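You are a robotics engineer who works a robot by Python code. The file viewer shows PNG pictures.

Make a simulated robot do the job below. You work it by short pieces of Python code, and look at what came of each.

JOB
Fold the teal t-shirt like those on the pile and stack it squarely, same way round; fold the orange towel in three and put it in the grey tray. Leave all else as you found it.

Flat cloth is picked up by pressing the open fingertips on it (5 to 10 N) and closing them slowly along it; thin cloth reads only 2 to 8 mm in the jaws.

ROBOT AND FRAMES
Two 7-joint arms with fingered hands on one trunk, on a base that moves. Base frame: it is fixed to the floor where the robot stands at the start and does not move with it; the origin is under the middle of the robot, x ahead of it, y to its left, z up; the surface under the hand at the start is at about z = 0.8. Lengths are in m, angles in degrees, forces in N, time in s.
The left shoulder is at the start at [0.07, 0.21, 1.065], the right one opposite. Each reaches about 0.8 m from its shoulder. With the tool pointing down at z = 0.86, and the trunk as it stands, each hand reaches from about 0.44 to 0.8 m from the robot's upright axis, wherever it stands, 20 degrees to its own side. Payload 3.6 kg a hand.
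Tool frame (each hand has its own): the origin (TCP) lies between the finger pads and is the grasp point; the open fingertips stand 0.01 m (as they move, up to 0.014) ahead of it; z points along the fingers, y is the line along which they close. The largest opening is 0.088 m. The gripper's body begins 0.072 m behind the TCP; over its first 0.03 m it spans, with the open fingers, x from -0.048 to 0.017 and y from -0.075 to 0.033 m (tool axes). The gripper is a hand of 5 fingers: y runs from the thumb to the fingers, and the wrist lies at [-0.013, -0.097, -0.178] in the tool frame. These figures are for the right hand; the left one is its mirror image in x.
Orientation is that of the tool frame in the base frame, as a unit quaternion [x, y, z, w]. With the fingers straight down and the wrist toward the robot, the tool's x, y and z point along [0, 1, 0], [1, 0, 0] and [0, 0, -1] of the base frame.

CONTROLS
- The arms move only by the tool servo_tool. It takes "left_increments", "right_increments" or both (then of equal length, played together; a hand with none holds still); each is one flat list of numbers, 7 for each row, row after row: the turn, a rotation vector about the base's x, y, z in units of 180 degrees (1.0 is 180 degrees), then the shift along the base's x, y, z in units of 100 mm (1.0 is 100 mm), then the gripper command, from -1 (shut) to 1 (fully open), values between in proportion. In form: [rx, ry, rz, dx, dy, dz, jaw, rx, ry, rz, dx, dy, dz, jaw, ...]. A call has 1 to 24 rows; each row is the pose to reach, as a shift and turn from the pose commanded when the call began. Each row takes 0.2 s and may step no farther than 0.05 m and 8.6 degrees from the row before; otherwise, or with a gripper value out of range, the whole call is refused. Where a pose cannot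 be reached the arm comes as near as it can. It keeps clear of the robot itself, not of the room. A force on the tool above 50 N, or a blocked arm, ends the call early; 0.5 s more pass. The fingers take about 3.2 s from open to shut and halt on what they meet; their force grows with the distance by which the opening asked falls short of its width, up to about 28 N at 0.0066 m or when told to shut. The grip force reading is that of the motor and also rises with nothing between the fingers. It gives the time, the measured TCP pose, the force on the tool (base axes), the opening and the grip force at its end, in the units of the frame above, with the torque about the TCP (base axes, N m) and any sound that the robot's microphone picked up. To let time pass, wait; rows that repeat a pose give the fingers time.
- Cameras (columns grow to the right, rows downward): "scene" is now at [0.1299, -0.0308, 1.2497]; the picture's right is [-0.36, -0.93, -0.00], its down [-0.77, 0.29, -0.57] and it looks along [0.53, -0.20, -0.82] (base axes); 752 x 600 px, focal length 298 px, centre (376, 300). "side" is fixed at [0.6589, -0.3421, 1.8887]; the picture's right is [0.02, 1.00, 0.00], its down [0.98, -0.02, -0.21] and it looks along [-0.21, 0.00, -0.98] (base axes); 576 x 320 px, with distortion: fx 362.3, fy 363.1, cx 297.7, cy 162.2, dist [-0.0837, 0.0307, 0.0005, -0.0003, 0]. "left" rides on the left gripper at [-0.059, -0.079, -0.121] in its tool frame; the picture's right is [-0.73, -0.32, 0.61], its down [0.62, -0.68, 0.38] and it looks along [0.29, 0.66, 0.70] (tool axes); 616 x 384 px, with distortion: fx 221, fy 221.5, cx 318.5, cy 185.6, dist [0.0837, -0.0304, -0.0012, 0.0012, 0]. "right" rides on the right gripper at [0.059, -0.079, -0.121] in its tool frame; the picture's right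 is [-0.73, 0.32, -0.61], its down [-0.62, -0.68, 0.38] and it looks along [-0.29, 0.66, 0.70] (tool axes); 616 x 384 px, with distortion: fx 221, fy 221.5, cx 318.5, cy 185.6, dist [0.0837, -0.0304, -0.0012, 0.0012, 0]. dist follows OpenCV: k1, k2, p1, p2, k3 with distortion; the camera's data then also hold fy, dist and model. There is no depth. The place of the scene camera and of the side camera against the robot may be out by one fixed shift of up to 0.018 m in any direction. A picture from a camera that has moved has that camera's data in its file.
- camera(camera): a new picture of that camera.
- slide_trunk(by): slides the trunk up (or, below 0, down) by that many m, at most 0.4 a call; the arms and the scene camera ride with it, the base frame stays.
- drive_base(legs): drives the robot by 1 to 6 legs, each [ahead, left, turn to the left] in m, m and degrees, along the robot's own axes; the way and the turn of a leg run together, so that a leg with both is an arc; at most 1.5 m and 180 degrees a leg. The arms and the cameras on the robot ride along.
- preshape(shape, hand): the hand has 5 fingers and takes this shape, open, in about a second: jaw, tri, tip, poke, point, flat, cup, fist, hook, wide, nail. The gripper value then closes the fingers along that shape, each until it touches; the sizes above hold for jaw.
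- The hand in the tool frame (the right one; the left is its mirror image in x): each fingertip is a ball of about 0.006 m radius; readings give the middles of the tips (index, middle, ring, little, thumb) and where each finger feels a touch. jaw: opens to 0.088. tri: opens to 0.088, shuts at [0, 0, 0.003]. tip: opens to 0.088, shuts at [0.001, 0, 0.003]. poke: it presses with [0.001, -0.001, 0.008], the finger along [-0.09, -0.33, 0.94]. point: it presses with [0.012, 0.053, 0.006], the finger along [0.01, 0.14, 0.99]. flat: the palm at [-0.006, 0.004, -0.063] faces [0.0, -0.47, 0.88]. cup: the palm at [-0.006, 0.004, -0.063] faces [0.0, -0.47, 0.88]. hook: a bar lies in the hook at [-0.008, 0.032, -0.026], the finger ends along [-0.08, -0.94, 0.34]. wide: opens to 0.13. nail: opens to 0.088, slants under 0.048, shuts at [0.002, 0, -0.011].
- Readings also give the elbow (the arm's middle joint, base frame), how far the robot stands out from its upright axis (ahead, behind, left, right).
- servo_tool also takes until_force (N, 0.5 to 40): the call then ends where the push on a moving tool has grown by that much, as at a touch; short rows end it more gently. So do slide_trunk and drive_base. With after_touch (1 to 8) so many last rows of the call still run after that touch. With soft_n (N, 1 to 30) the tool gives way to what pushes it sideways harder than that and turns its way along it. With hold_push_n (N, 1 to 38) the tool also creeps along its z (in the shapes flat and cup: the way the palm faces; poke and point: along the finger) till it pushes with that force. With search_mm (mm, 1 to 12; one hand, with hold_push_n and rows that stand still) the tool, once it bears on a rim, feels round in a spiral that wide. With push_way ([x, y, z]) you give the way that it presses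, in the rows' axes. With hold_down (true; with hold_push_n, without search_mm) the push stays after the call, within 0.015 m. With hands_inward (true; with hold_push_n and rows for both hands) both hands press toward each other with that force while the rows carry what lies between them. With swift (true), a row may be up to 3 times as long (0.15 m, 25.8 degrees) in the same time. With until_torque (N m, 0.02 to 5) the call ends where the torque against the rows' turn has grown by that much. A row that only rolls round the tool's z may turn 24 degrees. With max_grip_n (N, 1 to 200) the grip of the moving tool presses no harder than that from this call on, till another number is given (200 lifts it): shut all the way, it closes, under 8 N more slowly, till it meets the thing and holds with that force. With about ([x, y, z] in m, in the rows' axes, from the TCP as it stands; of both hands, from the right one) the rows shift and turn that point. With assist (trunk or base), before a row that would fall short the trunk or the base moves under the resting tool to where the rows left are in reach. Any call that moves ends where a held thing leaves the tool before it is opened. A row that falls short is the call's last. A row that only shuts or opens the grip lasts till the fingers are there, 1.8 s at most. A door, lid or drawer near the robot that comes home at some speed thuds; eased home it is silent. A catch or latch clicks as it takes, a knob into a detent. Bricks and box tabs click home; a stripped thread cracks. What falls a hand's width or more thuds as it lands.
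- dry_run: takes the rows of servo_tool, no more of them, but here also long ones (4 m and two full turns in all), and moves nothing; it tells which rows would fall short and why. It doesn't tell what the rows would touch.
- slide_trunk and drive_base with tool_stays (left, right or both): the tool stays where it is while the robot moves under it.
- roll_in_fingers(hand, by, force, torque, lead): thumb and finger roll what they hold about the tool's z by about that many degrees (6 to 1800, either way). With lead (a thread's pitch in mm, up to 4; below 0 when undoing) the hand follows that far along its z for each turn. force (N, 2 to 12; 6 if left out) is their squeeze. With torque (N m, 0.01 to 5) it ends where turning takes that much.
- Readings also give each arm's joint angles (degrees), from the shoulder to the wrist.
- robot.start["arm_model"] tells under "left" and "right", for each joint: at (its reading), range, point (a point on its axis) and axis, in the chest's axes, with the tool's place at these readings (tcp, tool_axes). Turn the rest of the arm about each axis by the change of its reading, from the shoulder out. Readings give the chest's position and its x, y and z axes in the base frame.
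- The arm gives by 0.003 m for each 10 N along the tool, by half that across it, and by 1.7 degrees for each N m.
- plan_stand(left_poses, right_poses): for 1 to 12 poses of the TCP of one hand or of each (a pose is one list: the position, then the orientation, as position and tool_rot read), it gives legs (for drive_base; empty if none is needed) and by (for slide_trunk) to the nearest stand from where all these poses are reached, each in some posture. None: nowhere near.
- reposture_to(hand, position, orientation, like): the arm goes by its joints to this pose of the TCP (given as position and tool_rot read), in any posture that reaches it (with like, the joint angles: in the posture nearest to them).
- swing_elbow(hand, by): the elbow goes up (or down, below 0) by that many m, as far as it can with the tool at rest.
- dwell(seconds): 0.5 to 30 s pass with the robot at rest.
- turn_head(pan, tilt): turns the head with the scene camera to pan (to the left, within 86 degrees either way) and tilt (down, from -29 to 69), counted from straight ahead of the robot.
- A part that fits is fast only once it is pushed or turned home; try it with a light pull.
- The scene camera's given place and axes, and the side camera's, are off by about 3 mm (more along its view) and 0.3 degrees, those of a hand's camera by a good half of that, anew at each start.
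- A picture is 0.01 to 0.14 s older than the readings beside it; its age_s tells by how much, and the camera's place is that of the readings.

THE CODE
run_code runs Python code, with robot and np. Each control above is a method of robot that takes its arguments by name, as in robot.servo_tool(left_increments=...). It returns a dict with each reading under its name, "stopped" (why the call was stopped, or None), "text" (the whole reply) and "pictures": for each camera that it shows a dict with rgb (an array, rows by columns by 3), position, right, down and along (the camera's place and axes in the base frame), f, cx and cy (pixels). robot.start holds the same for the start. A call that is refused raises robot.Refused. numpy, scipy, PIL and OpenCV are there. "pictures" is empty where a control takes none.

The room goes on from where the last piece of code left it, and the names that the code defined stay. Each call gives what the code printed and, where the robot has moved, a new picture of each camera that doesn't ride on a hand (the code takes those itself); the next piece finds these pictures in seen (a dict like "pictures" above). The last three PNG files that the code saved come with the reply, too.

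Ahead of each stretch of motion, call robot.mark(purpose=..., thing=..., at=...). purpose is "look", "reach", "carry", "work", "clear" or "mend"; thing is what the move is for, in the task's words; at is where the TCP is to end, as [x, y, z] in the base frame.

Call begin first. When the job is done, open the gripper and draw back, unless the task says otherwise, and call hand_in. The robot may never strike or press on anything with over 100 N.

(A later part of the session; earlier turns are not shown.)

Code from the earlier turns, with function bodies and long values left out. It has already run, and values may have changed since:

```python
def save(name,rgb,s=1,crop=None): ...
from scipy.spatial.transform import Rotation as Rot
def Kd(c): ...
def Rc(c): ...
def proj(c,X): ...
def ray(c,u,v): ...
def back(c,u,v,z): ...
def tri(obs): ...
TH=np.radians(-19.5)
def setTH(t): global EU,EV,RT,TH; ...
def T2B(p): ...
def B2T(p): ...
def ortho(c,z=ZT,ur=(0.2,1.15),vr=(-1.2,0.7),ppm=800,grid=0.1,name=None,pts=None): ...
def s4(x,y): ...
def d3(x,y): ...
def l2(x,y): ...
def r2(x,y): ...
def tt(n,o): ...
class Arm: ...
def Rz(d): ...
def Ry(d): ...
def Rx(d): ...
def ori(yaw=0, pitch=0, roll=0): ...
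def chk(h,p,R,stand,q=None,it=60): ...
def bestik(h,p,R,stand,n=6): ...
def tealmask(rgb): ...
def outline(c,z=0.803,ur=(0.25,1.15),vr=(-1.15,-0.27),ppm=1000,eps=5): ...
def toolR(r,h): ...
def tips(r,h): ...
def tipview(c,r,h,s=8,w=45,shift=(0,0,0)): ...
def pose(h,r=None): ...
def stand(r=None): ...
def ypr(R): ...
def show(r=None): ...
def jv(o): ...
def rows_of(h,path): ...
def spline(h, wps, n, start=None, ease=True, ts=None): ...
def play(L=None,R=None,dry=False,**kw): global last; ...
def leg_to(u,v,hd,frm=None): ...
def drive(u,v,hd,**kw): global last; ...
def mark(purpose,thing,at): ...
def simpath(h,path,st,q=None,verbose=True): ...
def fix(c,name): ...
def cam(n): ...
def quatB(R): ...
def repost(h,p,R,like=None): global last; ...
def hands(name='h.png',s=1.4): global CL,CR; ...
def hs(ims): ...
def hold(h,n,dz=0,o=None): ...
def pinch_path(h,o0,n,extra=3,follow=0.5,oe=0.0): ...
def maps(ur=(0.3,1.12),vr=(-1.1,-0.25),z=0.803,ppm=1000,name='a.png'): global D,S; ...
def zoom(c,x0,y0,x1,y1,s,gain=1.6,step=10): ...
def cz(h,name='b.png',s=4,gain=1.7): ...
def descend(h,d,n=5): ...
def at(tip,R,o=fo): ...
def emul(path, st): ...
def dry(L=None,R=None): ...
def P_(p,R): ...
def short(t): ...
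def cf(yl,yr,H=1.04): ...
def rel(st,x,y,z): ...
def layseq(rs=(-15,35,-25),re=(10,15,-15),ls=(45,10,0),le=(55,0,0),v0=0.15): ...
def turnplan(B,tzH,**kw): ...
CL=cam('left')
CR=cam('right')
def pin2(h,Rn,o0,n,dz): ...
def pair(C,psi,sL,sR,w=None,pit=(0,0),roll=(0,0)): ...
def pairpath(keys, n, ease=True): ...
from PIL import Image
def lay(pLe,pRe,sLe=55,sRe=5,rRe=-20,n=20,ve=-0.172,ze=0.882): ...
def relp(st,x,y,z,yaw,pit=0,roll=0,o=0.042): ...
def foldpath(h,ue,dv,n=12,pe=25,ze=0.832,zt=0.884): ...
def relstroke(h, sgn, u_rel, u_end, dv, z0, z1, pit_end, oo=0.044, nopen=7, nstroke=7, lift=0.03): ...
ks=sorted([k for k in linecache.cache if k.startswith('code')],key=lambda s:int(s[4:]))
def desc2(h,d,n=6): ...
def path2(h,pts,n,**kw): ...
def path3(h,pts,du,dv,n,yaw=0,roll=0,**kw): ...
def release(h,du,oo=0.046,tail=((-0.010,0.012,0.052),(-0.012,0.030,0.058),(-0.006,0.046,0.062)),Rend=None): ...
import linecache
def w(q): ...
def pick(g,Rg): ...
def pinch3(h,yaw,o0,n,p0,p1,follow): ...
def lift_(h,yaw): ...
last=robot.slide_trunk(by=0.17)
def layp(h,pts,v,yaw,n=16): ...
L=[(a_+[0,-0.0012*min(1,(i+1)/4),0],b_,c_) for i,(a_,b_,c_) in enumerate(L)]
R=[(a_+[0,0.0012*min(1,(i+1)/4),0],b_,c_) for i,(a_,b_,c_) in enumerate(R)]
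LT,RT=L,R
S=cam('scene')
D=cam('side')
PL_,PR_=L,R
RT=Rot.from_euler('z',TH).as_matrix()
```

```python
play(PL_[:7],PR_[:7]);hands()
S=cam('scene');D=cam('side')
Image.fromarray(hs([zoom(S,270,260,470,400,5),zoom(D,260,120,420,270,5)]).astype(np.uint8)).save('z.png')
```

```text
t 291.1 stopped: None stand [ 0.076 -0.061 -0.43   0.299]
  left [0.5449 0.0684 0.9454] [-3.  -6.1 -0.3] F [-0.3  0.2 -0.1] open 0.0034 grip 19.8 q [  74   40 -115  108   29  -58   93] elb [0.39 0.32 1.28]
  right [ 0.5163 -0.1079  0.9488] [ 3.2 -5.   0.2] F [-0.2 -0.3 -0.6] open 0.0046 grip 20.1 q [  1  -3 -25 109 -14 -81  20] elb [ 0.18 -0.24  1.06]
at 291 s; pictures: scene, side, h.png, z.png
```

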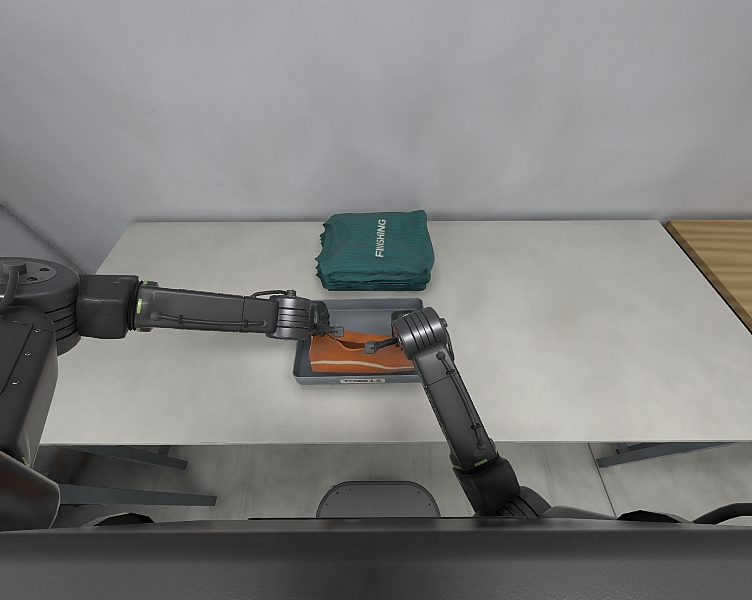

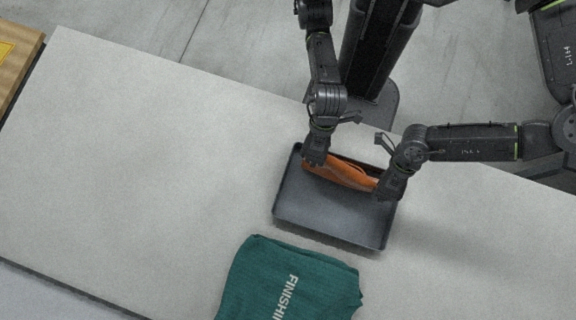

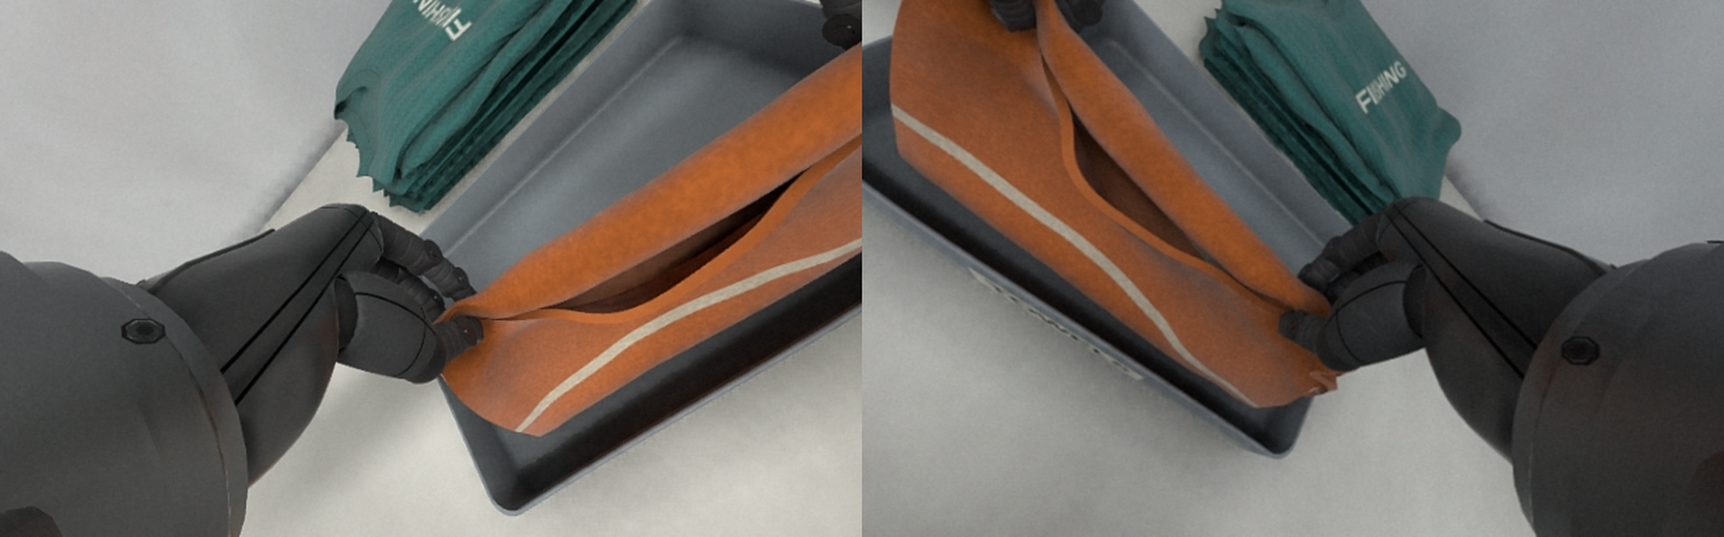

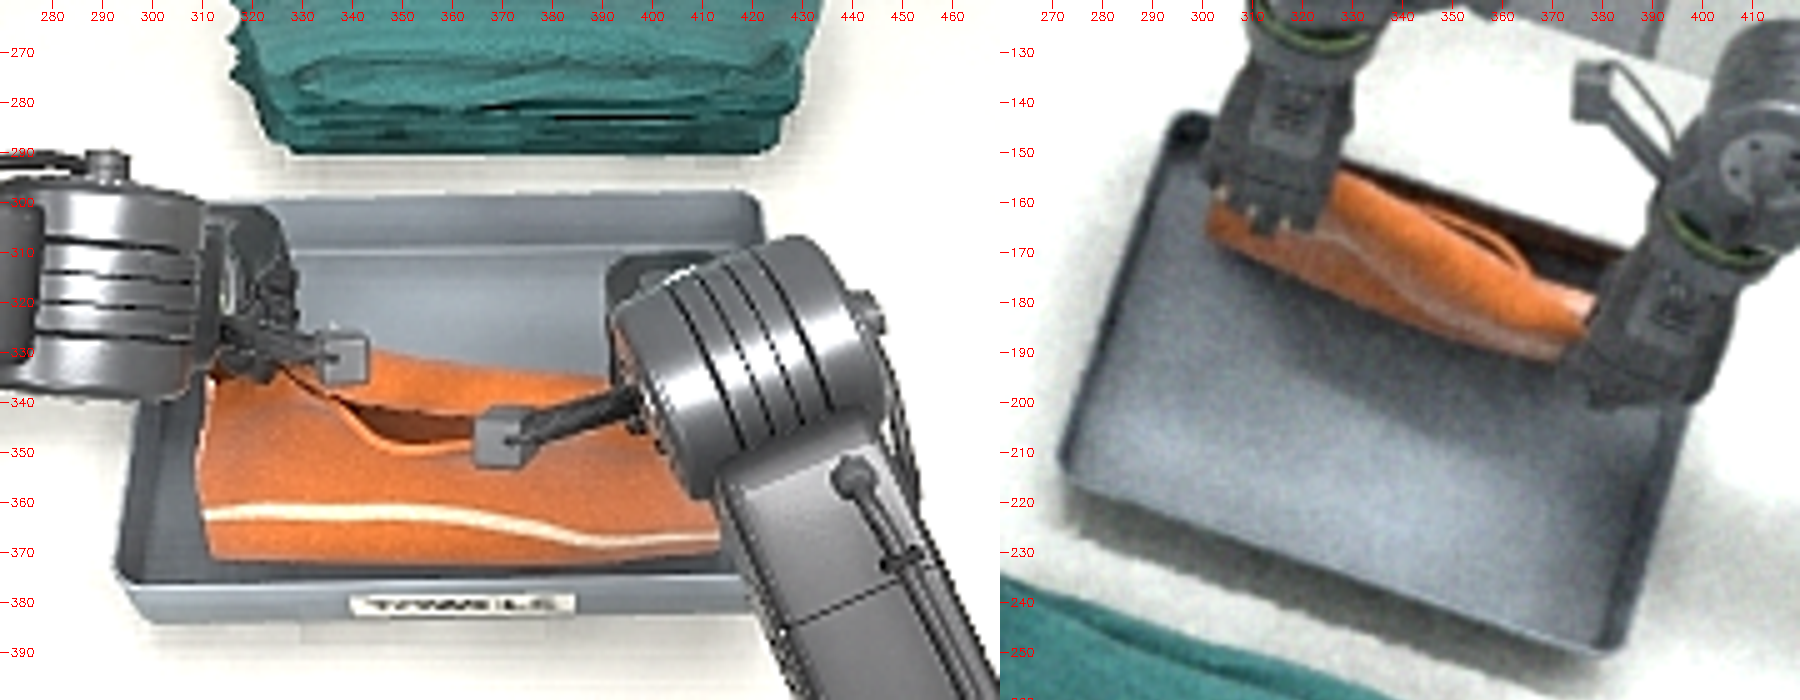

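```python
tt('bottom left',[(S,312,371),(CL,386.5,311)])
n=len(PL_)-7
L=[(a_+[0.006*(i+1)/n,0,0],b_,c_) for i,(a_,b_,c_) in enumerate(PL_[7:])];R=[(a_+[0.008*(i+1)/n,0,0],b_,c_) for i,(a_,b_,c_) in enumerate(PR_[7:])]
t=dry(L,R);print(t)
if 'every row is in reach' in t:
    play(L,R);hands()
    maps((0.43,0.73),(-0.22,0.18),0.815,2400)
```

```text
bottom left [0.4961 0.1038 0.8288] [0.0011 0.0011]
every row is in reach
t 294.0 stopped: None stand [ 0.076 -0.061 -0.43   0.299]
  left [0.6399 0.0666 0.8352] [ -3.  -16.1   0.2] F [-0.3  0.8  0.6] open 0.0009 grip 19.7 q [  64   17 -115   54   63  -36   58] elb [0.41 0.21 1.22]
  right [ 0.6427 -0.1089  0.8363] [  3.  -16.1  -0.3] F [-0.6 -1.   0. ] open 0.004 grip 19.5 q [ 37  -3 -37  43  10 -57  28] elb [ 0.35 -0.24  1.13]
at 294 s; pictures: scene, side, h.png, a.png
```

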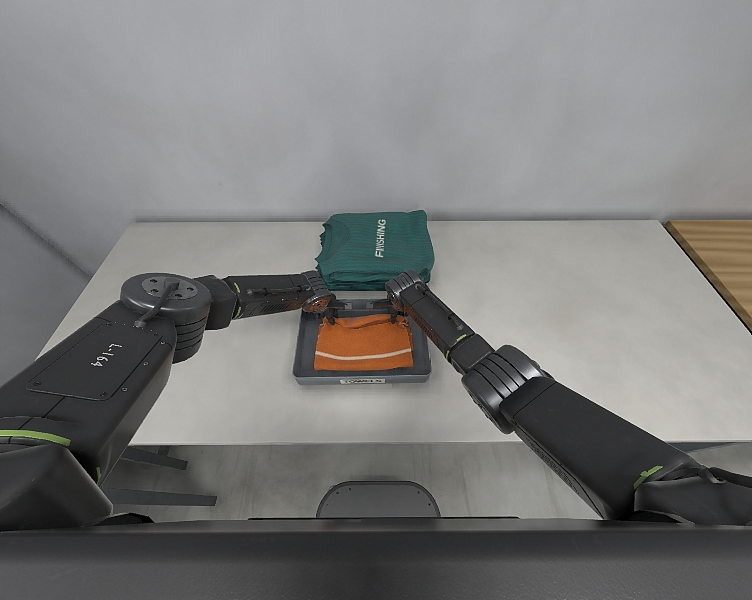

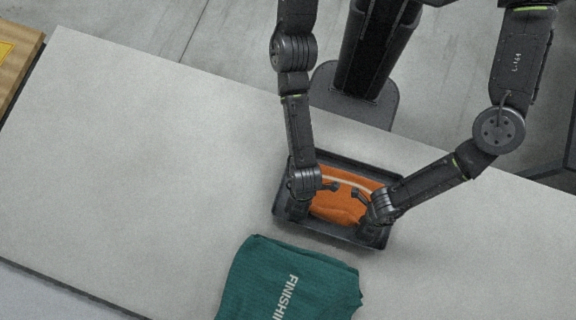

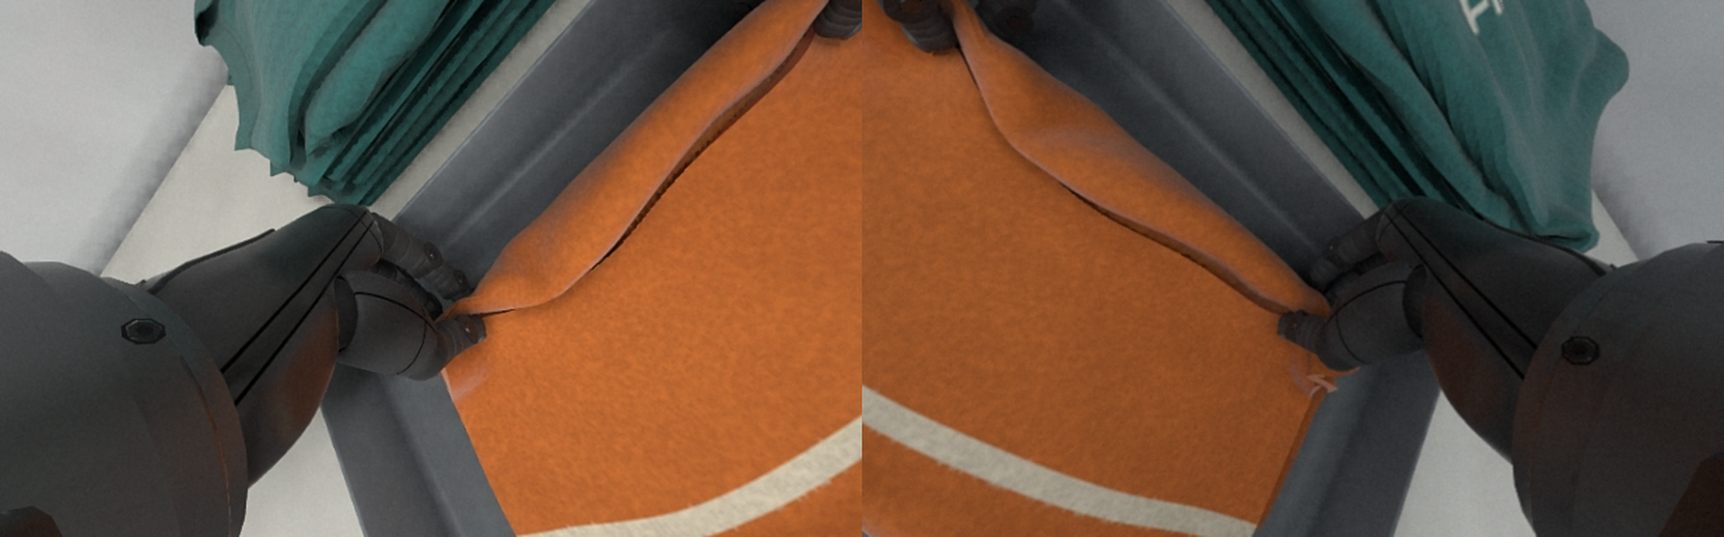

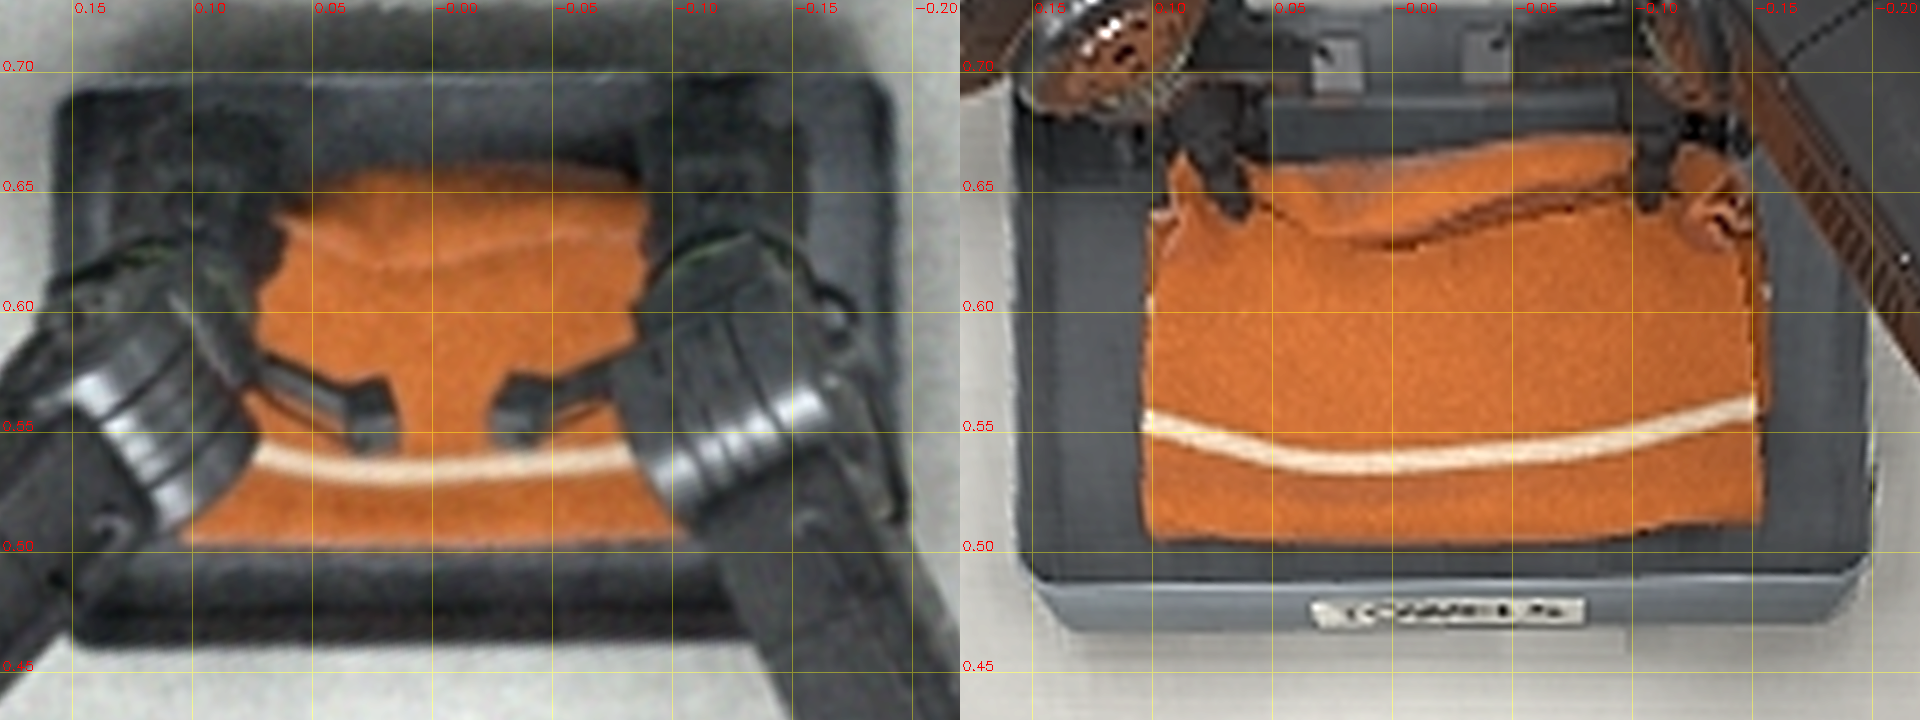

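```python
def rel2(h,yaw):
    p,R=pose(h);out=[]
    rows=[(0.000,0.000,-15,0.008),(0.000,0.001,-13,0.013),(0.002,0.002,-11,0.018),(0.004,0.004,-8,0.023),(0.006,0.006,-5,0.027),(0.009,0.009,-3,0.027),(0.013,0.014,-1,0.027),(0.017,0.022,0,0.027),(0.020,0.034,0,0.027),(0.018,0.052,0,0.030),(0.010,0.070,0,0.034)]
    return [(np.array([0.640+du,p[1],p[2]+dz]),ori(yaw,pt),o) for du,dz,pt,o in rows]
L=rel2('left',-3);R=rel2('right',3)
R=[(a_+[0.002*max(0,1-i/3),0,0],b_,c_) for i,(a_,b_,c_) in enumerate(R)]
mark('clear','orange towel',L[-1][0])
t=dry(L,R);print(t)
if 'every row is in reach' in t:
    play(L,R);hands()
    maps((0.43,0.73),(-0.22,0.18),0.815,2400)
```

```text
every row is in reach
t 296.9 stopped: None stand [ 0.076 -0.061 -0.43   0.299]
  left [0.6507 0.0665 0.905 ] [-2.9 -0.   0.2] F [-0.5  0.2 -0.4] open 0.0328 grip 0.1 q [  70   29 -113   80   28  -44   88] elb [0.41 0.27 1.26]
  right [ 0.6504 -0.1091  0.906 ] [ 3.   0.  -0.2] F [ 0.2 -0.  -0.6] open 0.0325 grip 0.2 q [ 28   6 -40  74   0 -61  38] elb [ 0.31 -0.29  1.1 ]
at 297 s; pictures: scene, side, h.png, a.png
```

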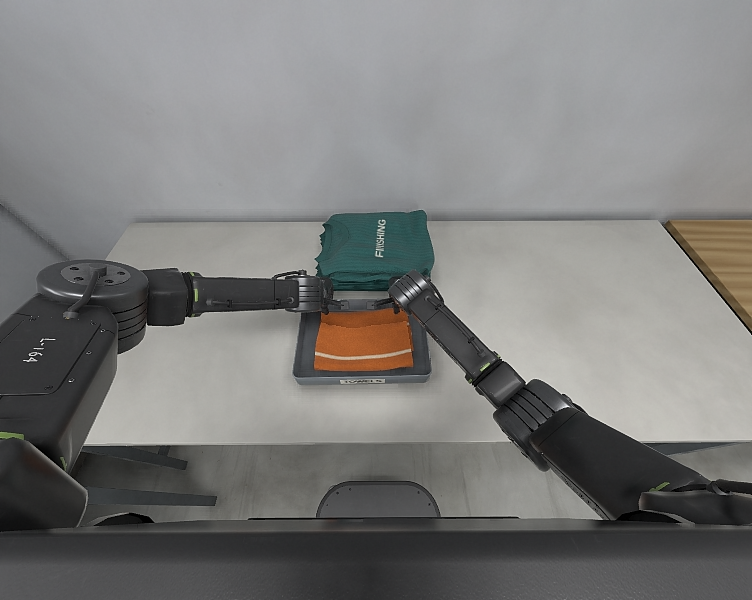

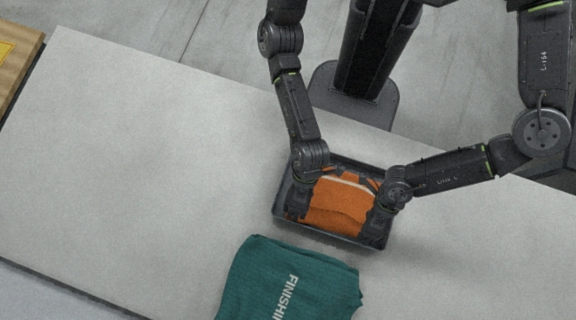

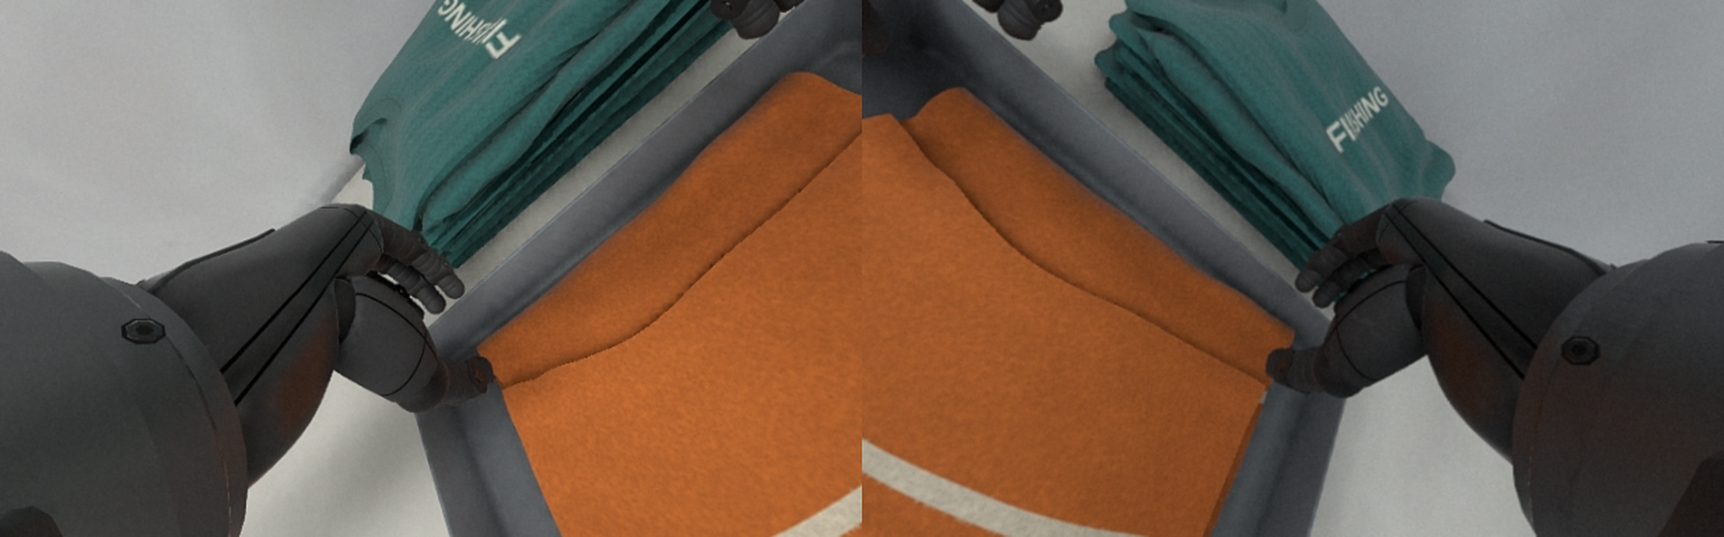

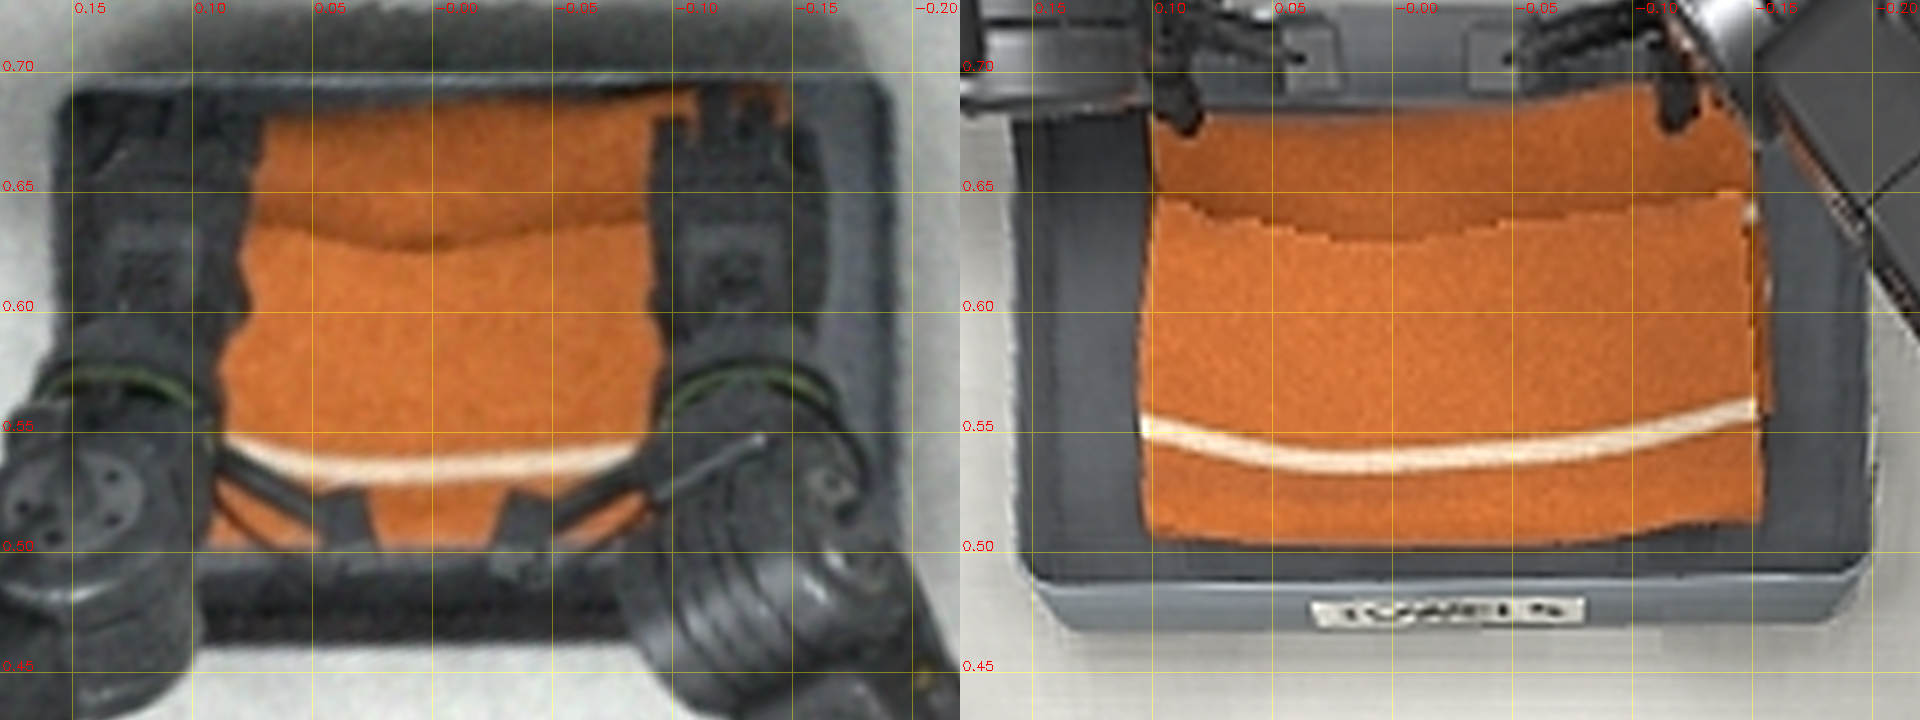

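```python
Image.fromarray(np.clip(hs([ortho(c,0.817,(0.56,0.72),(-0.16,0.12),3400,0.02) for c in (CL,CR)])*1.3,0,255).astype(np.uint8)).save('a.png')
O=0.033;to=np.array([0,-(O/2+0.006),0.003]);RV=ori(0,6)
gV=np.array([0.597,-0.012,0.8178])-RV@to
print(gV,(gV+RV@np.array([0,O/2+0.006,0.0038])).round(4))
L=spline('left',[(gV+[0.006,0.012,0.05],ori(-1,4),O),(gV+[0,0,0.018],RV,O)],8)
R=spline('right',[(np.array([0.61,-0.175,0.925]),ori(18,8),0.034)],8)
t=dry(L,R);print(t)
```

```text
[ 0.61906316 -0.012       0.82313546] [ 0.6418 -0.012   0.8217]
every row is in reach
at 297 s; pictures: scene, side, a.png
```

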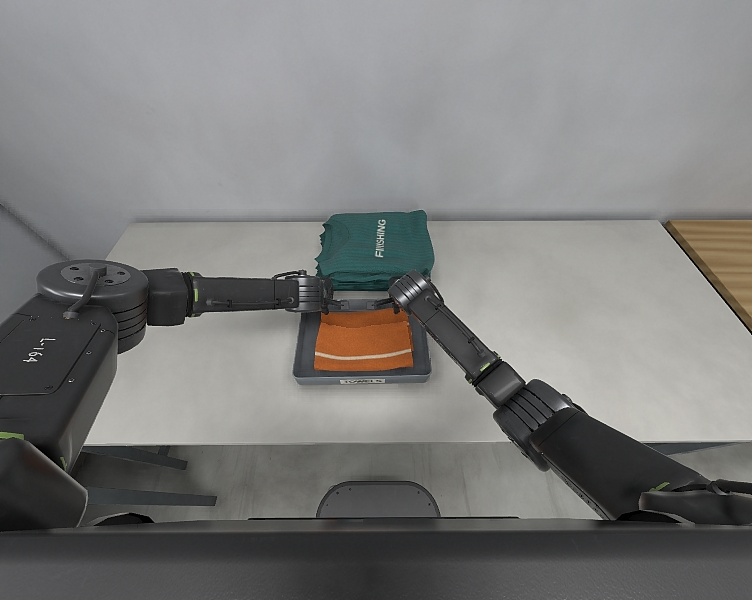

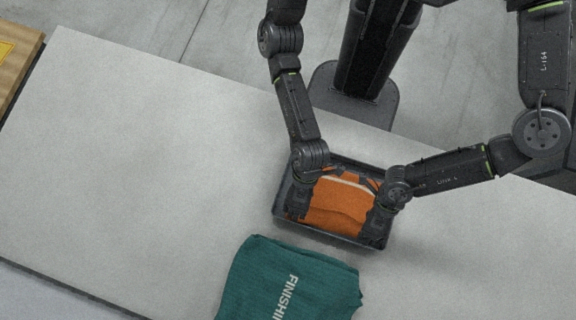

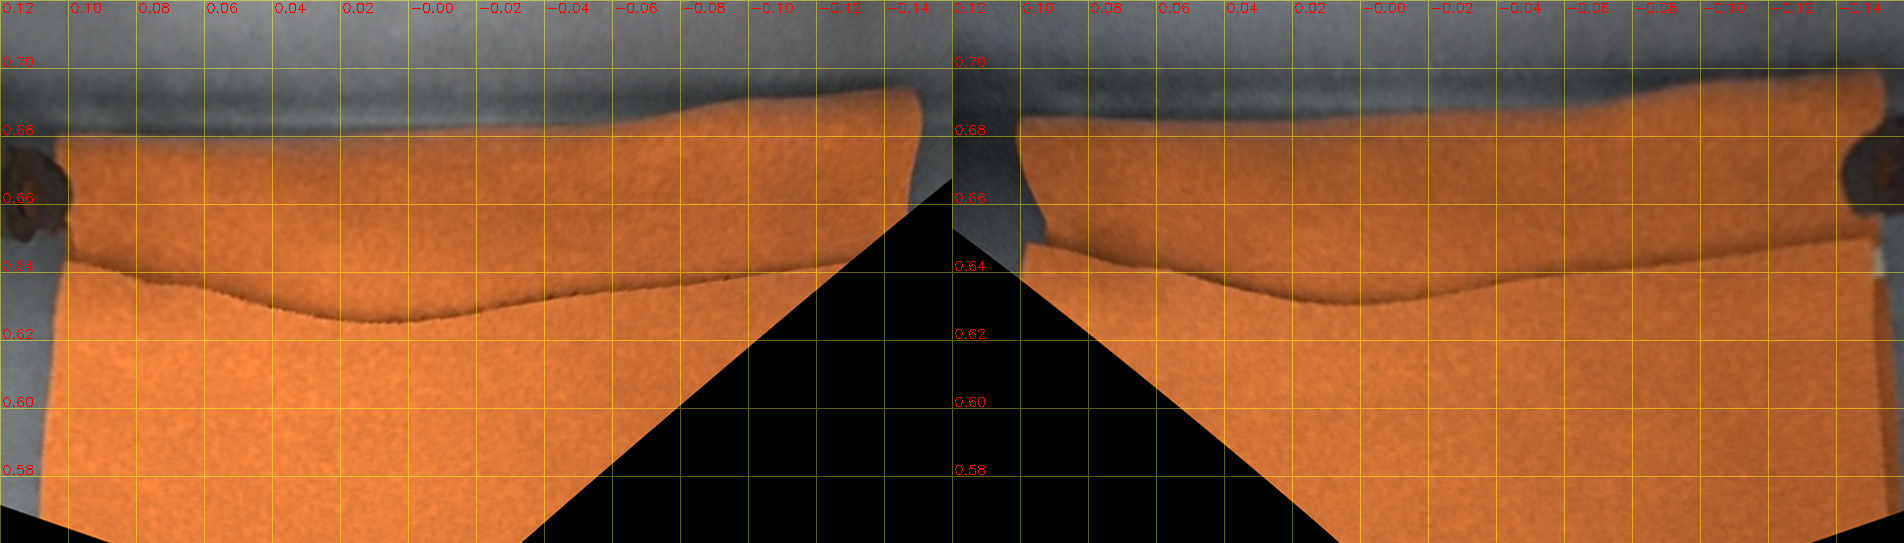

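```python
mark('mend','orange towel',gV)
F0={h:B2T(last[h+'_contact_force']) for h in ('left','right')};T0={h:B2T(last[h+'_torque']) for h in ('left','right')}
L2=L+[(gV+[0,0,dz],RV,O) for dz in (0.010,0.004,0.0,0.0,0.0,0.0)];R2=R+[R[-1]]*6
play(L2,R2);hands()
F=B2T(last['left_contact_force'])-F0['left'];Tq=B2T(last['left_torque'])-T0['left']
print(F.round(2),Tq.round(3),B2T(tips(last,'left')).round(4))
Image.fromarray(hs([zoom(CL,270,150,430,300,6),zoom(CR,80,60,240,210,6)]).astype(np.uint8)).save('z2.png')
```

```text
t 299.8 stopped: None stand [ 0.076 -0.061 -0.43   0.299]
  left [ 0.6185 -0.0126  0.8245] [-0.1  6.  -0. ] F [-0.   0.1  2.2] open 0.0338 grip 0.1 q [  55   14 -111   65    8  -49  105] elb [0.39 0.2  1.18]
  right [ 0.6096 -0.1754  0.9252] [17.9  7.9  0.3] F [0.  0.9 0.2] open 0.0325 grip 0.1 q [ 19  26 -40  94  14 -50  26] elb [ 0.26 -0.39  1.1 ]
[ 0.48 -0.14  2.6 ] [0.074 0.176 0.02 ] [[ 0.6411 -0.0174  0.824 ]
 [ 0.6414 -0.0034  0.8239]
 [ 0.6412  0.0103  0.8259]
 [ 0.6421  0.0235  0.8369]
 [ 0.5961 -0.0123  0.8204]]
at 300 s; pictures: scene, side, h.png, z2.png
```

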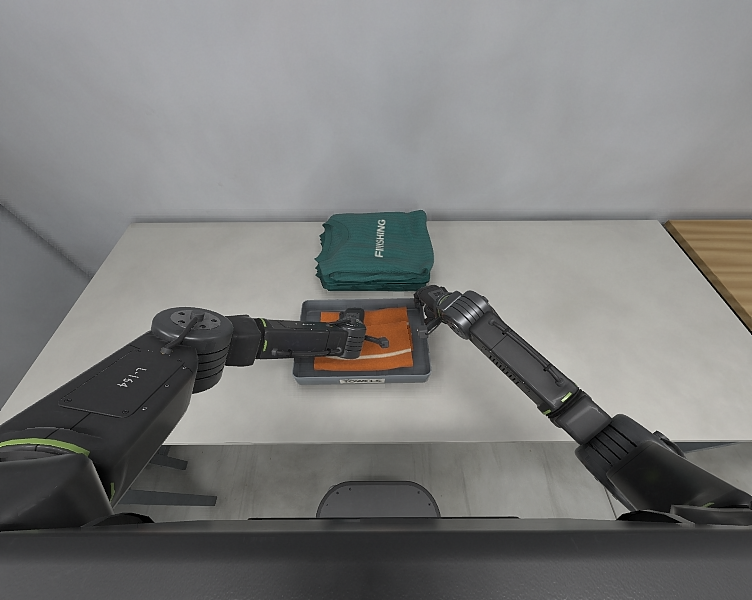

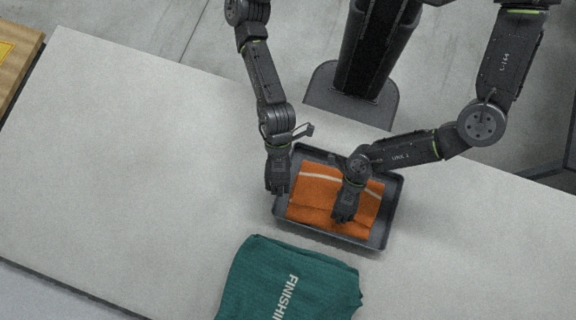

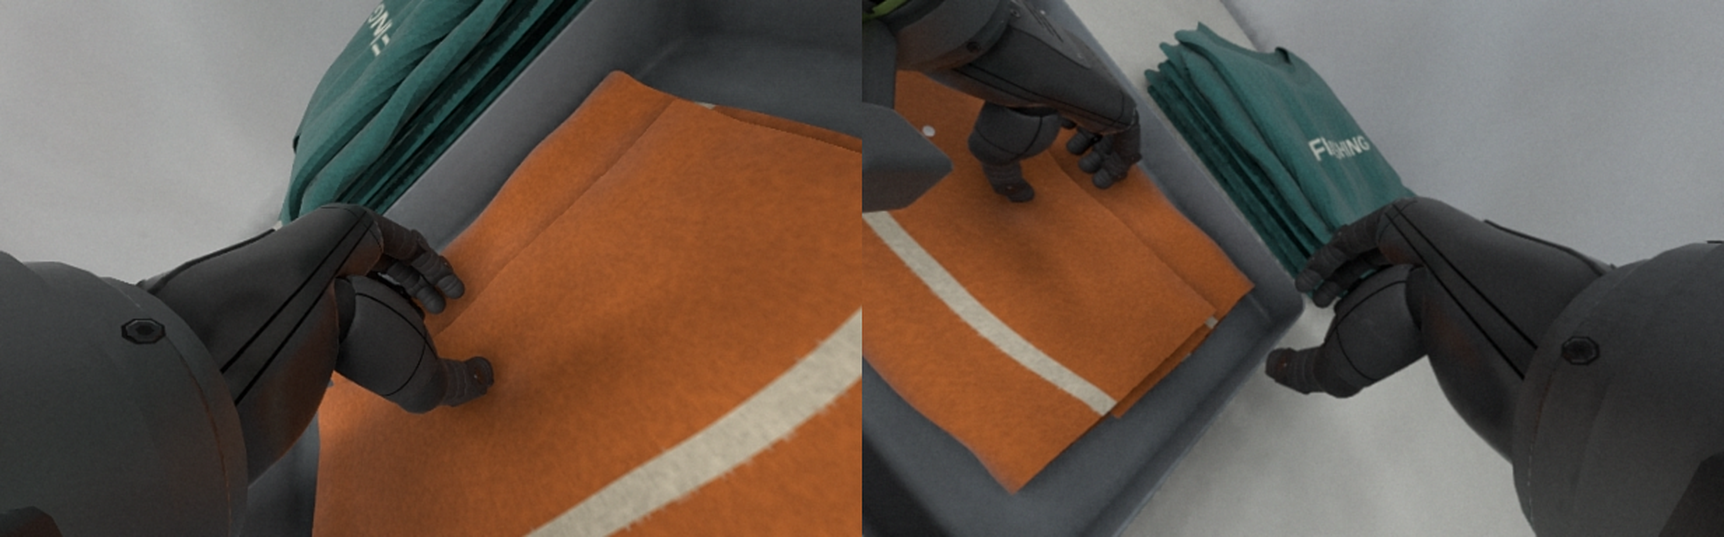

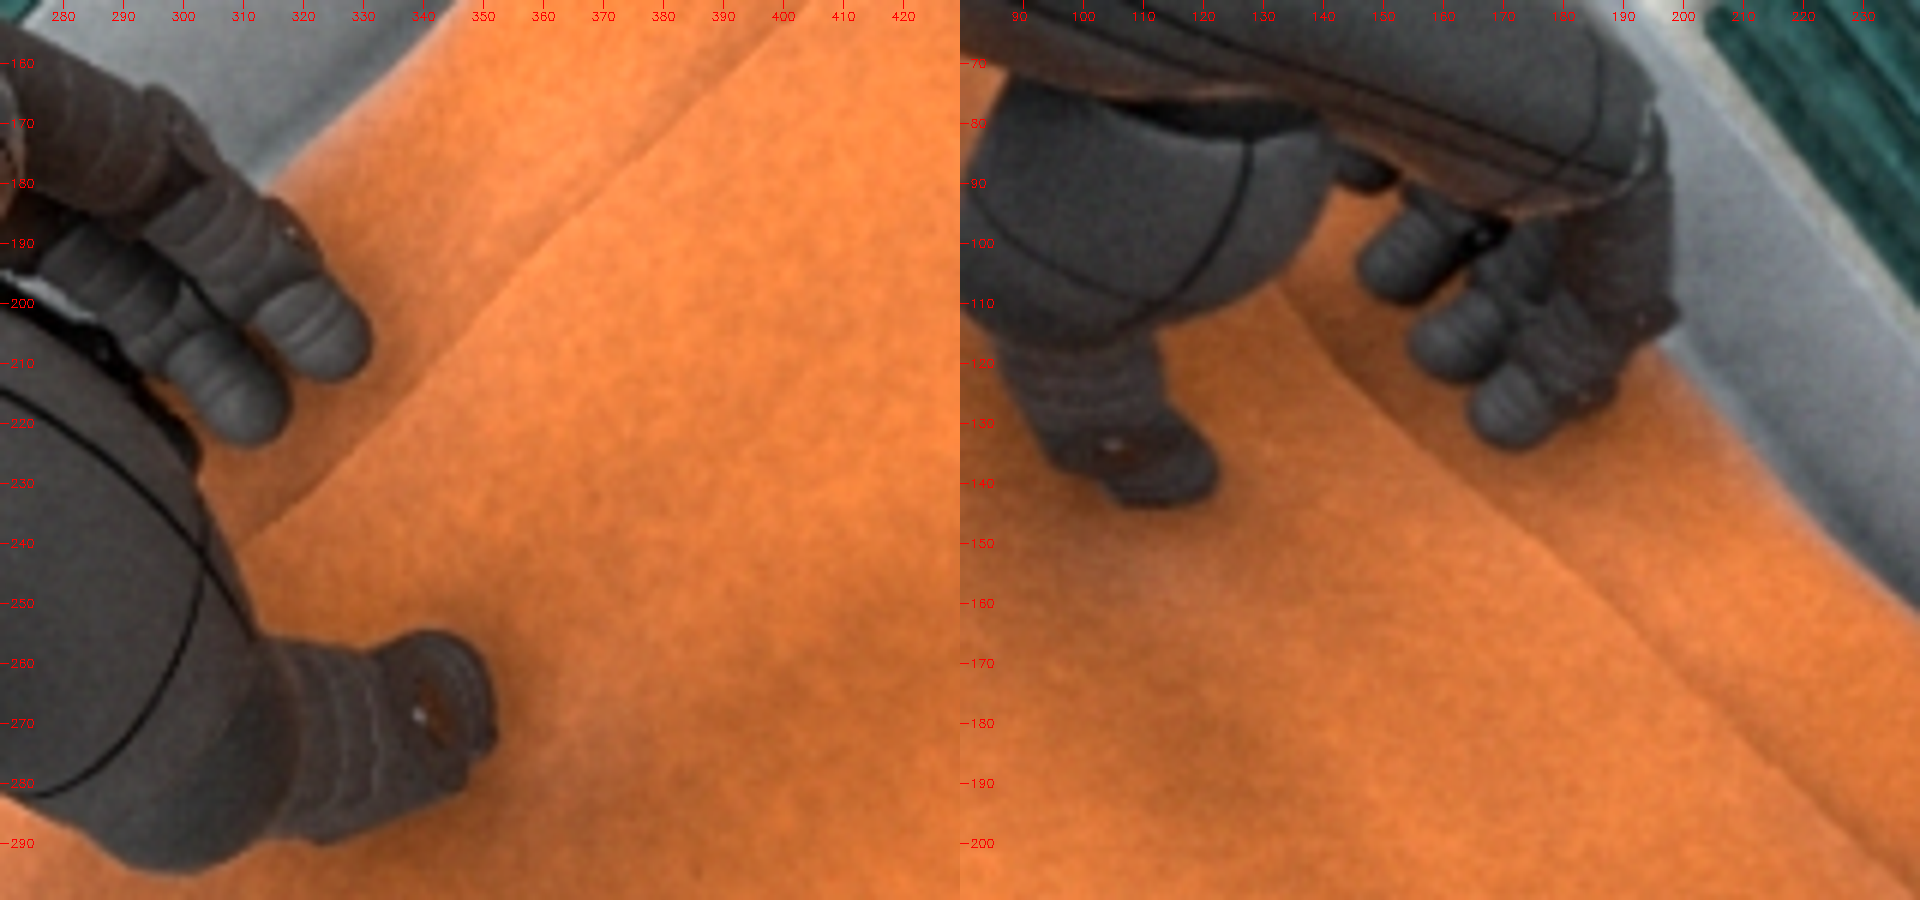

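```python
show()
p,Rn=pose('left');o0=0.0335
th=p+Rn@np.array([0,-(o0/2+0.006),0.003]);dh=(o0+0.012)*np.sin(np.radians(6))
n=10;L=[]
for i in range(n+3):
    oc=o0*max(0,1-(i+1)/n)
    oa=max(0.010,o0*max(0,1-(i+0.5)/n))
    Rk=ori(0,np.degrees(np.arcsin(dh/(oa+0.012))))
    L.append((th-Rk@np.array([0,-(oa/2+0.006),0.003]),Rk,oc))
print(L[0][0].round(4),L[-1][0].round(4),ypr(L[-1][1]).round(1))
t=dry(L);print(t)
if 'every row is in reach' in t:
    play(L,None,max_grip_n=8);hands()
    print(B2T(tips(last,'left')).round(4))
    Image.fromarray(hs([zoom(CL,270,150,430,300,6),zoom(CR,60,60,220,210,6)]).astype(np.uint8)).save('z2.png')
```

```text
t 299.8 stopped: None stand [ 0.076 -0.061 -0.43   0.299]
  left [ 0.6185 -0.0126  0.8245] [-0.1  6.  -0. ] F [-0.   0.1  2.2] open 0.0338 grip 0.1 q [  55   14 -111   65    8  -49  105] elb [0.39 0.2  1.18]
  right [ 0.6096 -0.1754  0.9252] [17.9  7.9  0.3] F [0.  0.9 0.2] open 0.0325 grip 0.1 q [ 19  26 -40  94  14 -50  26] elb [ 0.26 -0.39  1.1 ]
[ 0.6176 -0.0126  0.8245] [ 0.6063 -0.0126  0.8244] [ 0.  12.5  0. ]
every row is in reach
t 302.9 stopped: None stand [ 0.076 -0.061 -0.43   0.299]
  left [ 0.6067 -0.0121  0.8238] [-0.1 12.5 -0. ] F [ 0.2 -0.3  0.2] open 0.009 grip 8.1 q [  53   15 -112   69   -3  -54  114] elb [0.38 0.2  1.17]
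  right [ 0.6097 -0.1754  0.9253] [17.9  7.9  0.3] F [0.3 0.7 0.4] open 0.0325 grip 0.1 q [ 19  26 -40  94  14 -50  26] elb [ 0.26 -0.39  1.1 ]
[[ 0.6173 -0.0168  0.823 ]
 [ 0.6167 -0.0027  0.8237]
 [ 0.6111  0.0111  0.8239]
 [ 0.6116  0.0239  0.8347]
 [ 0.6031 -0.0135  0.823 ]]
at 303 s; pictures: scene, side, h.png, z2.png
```

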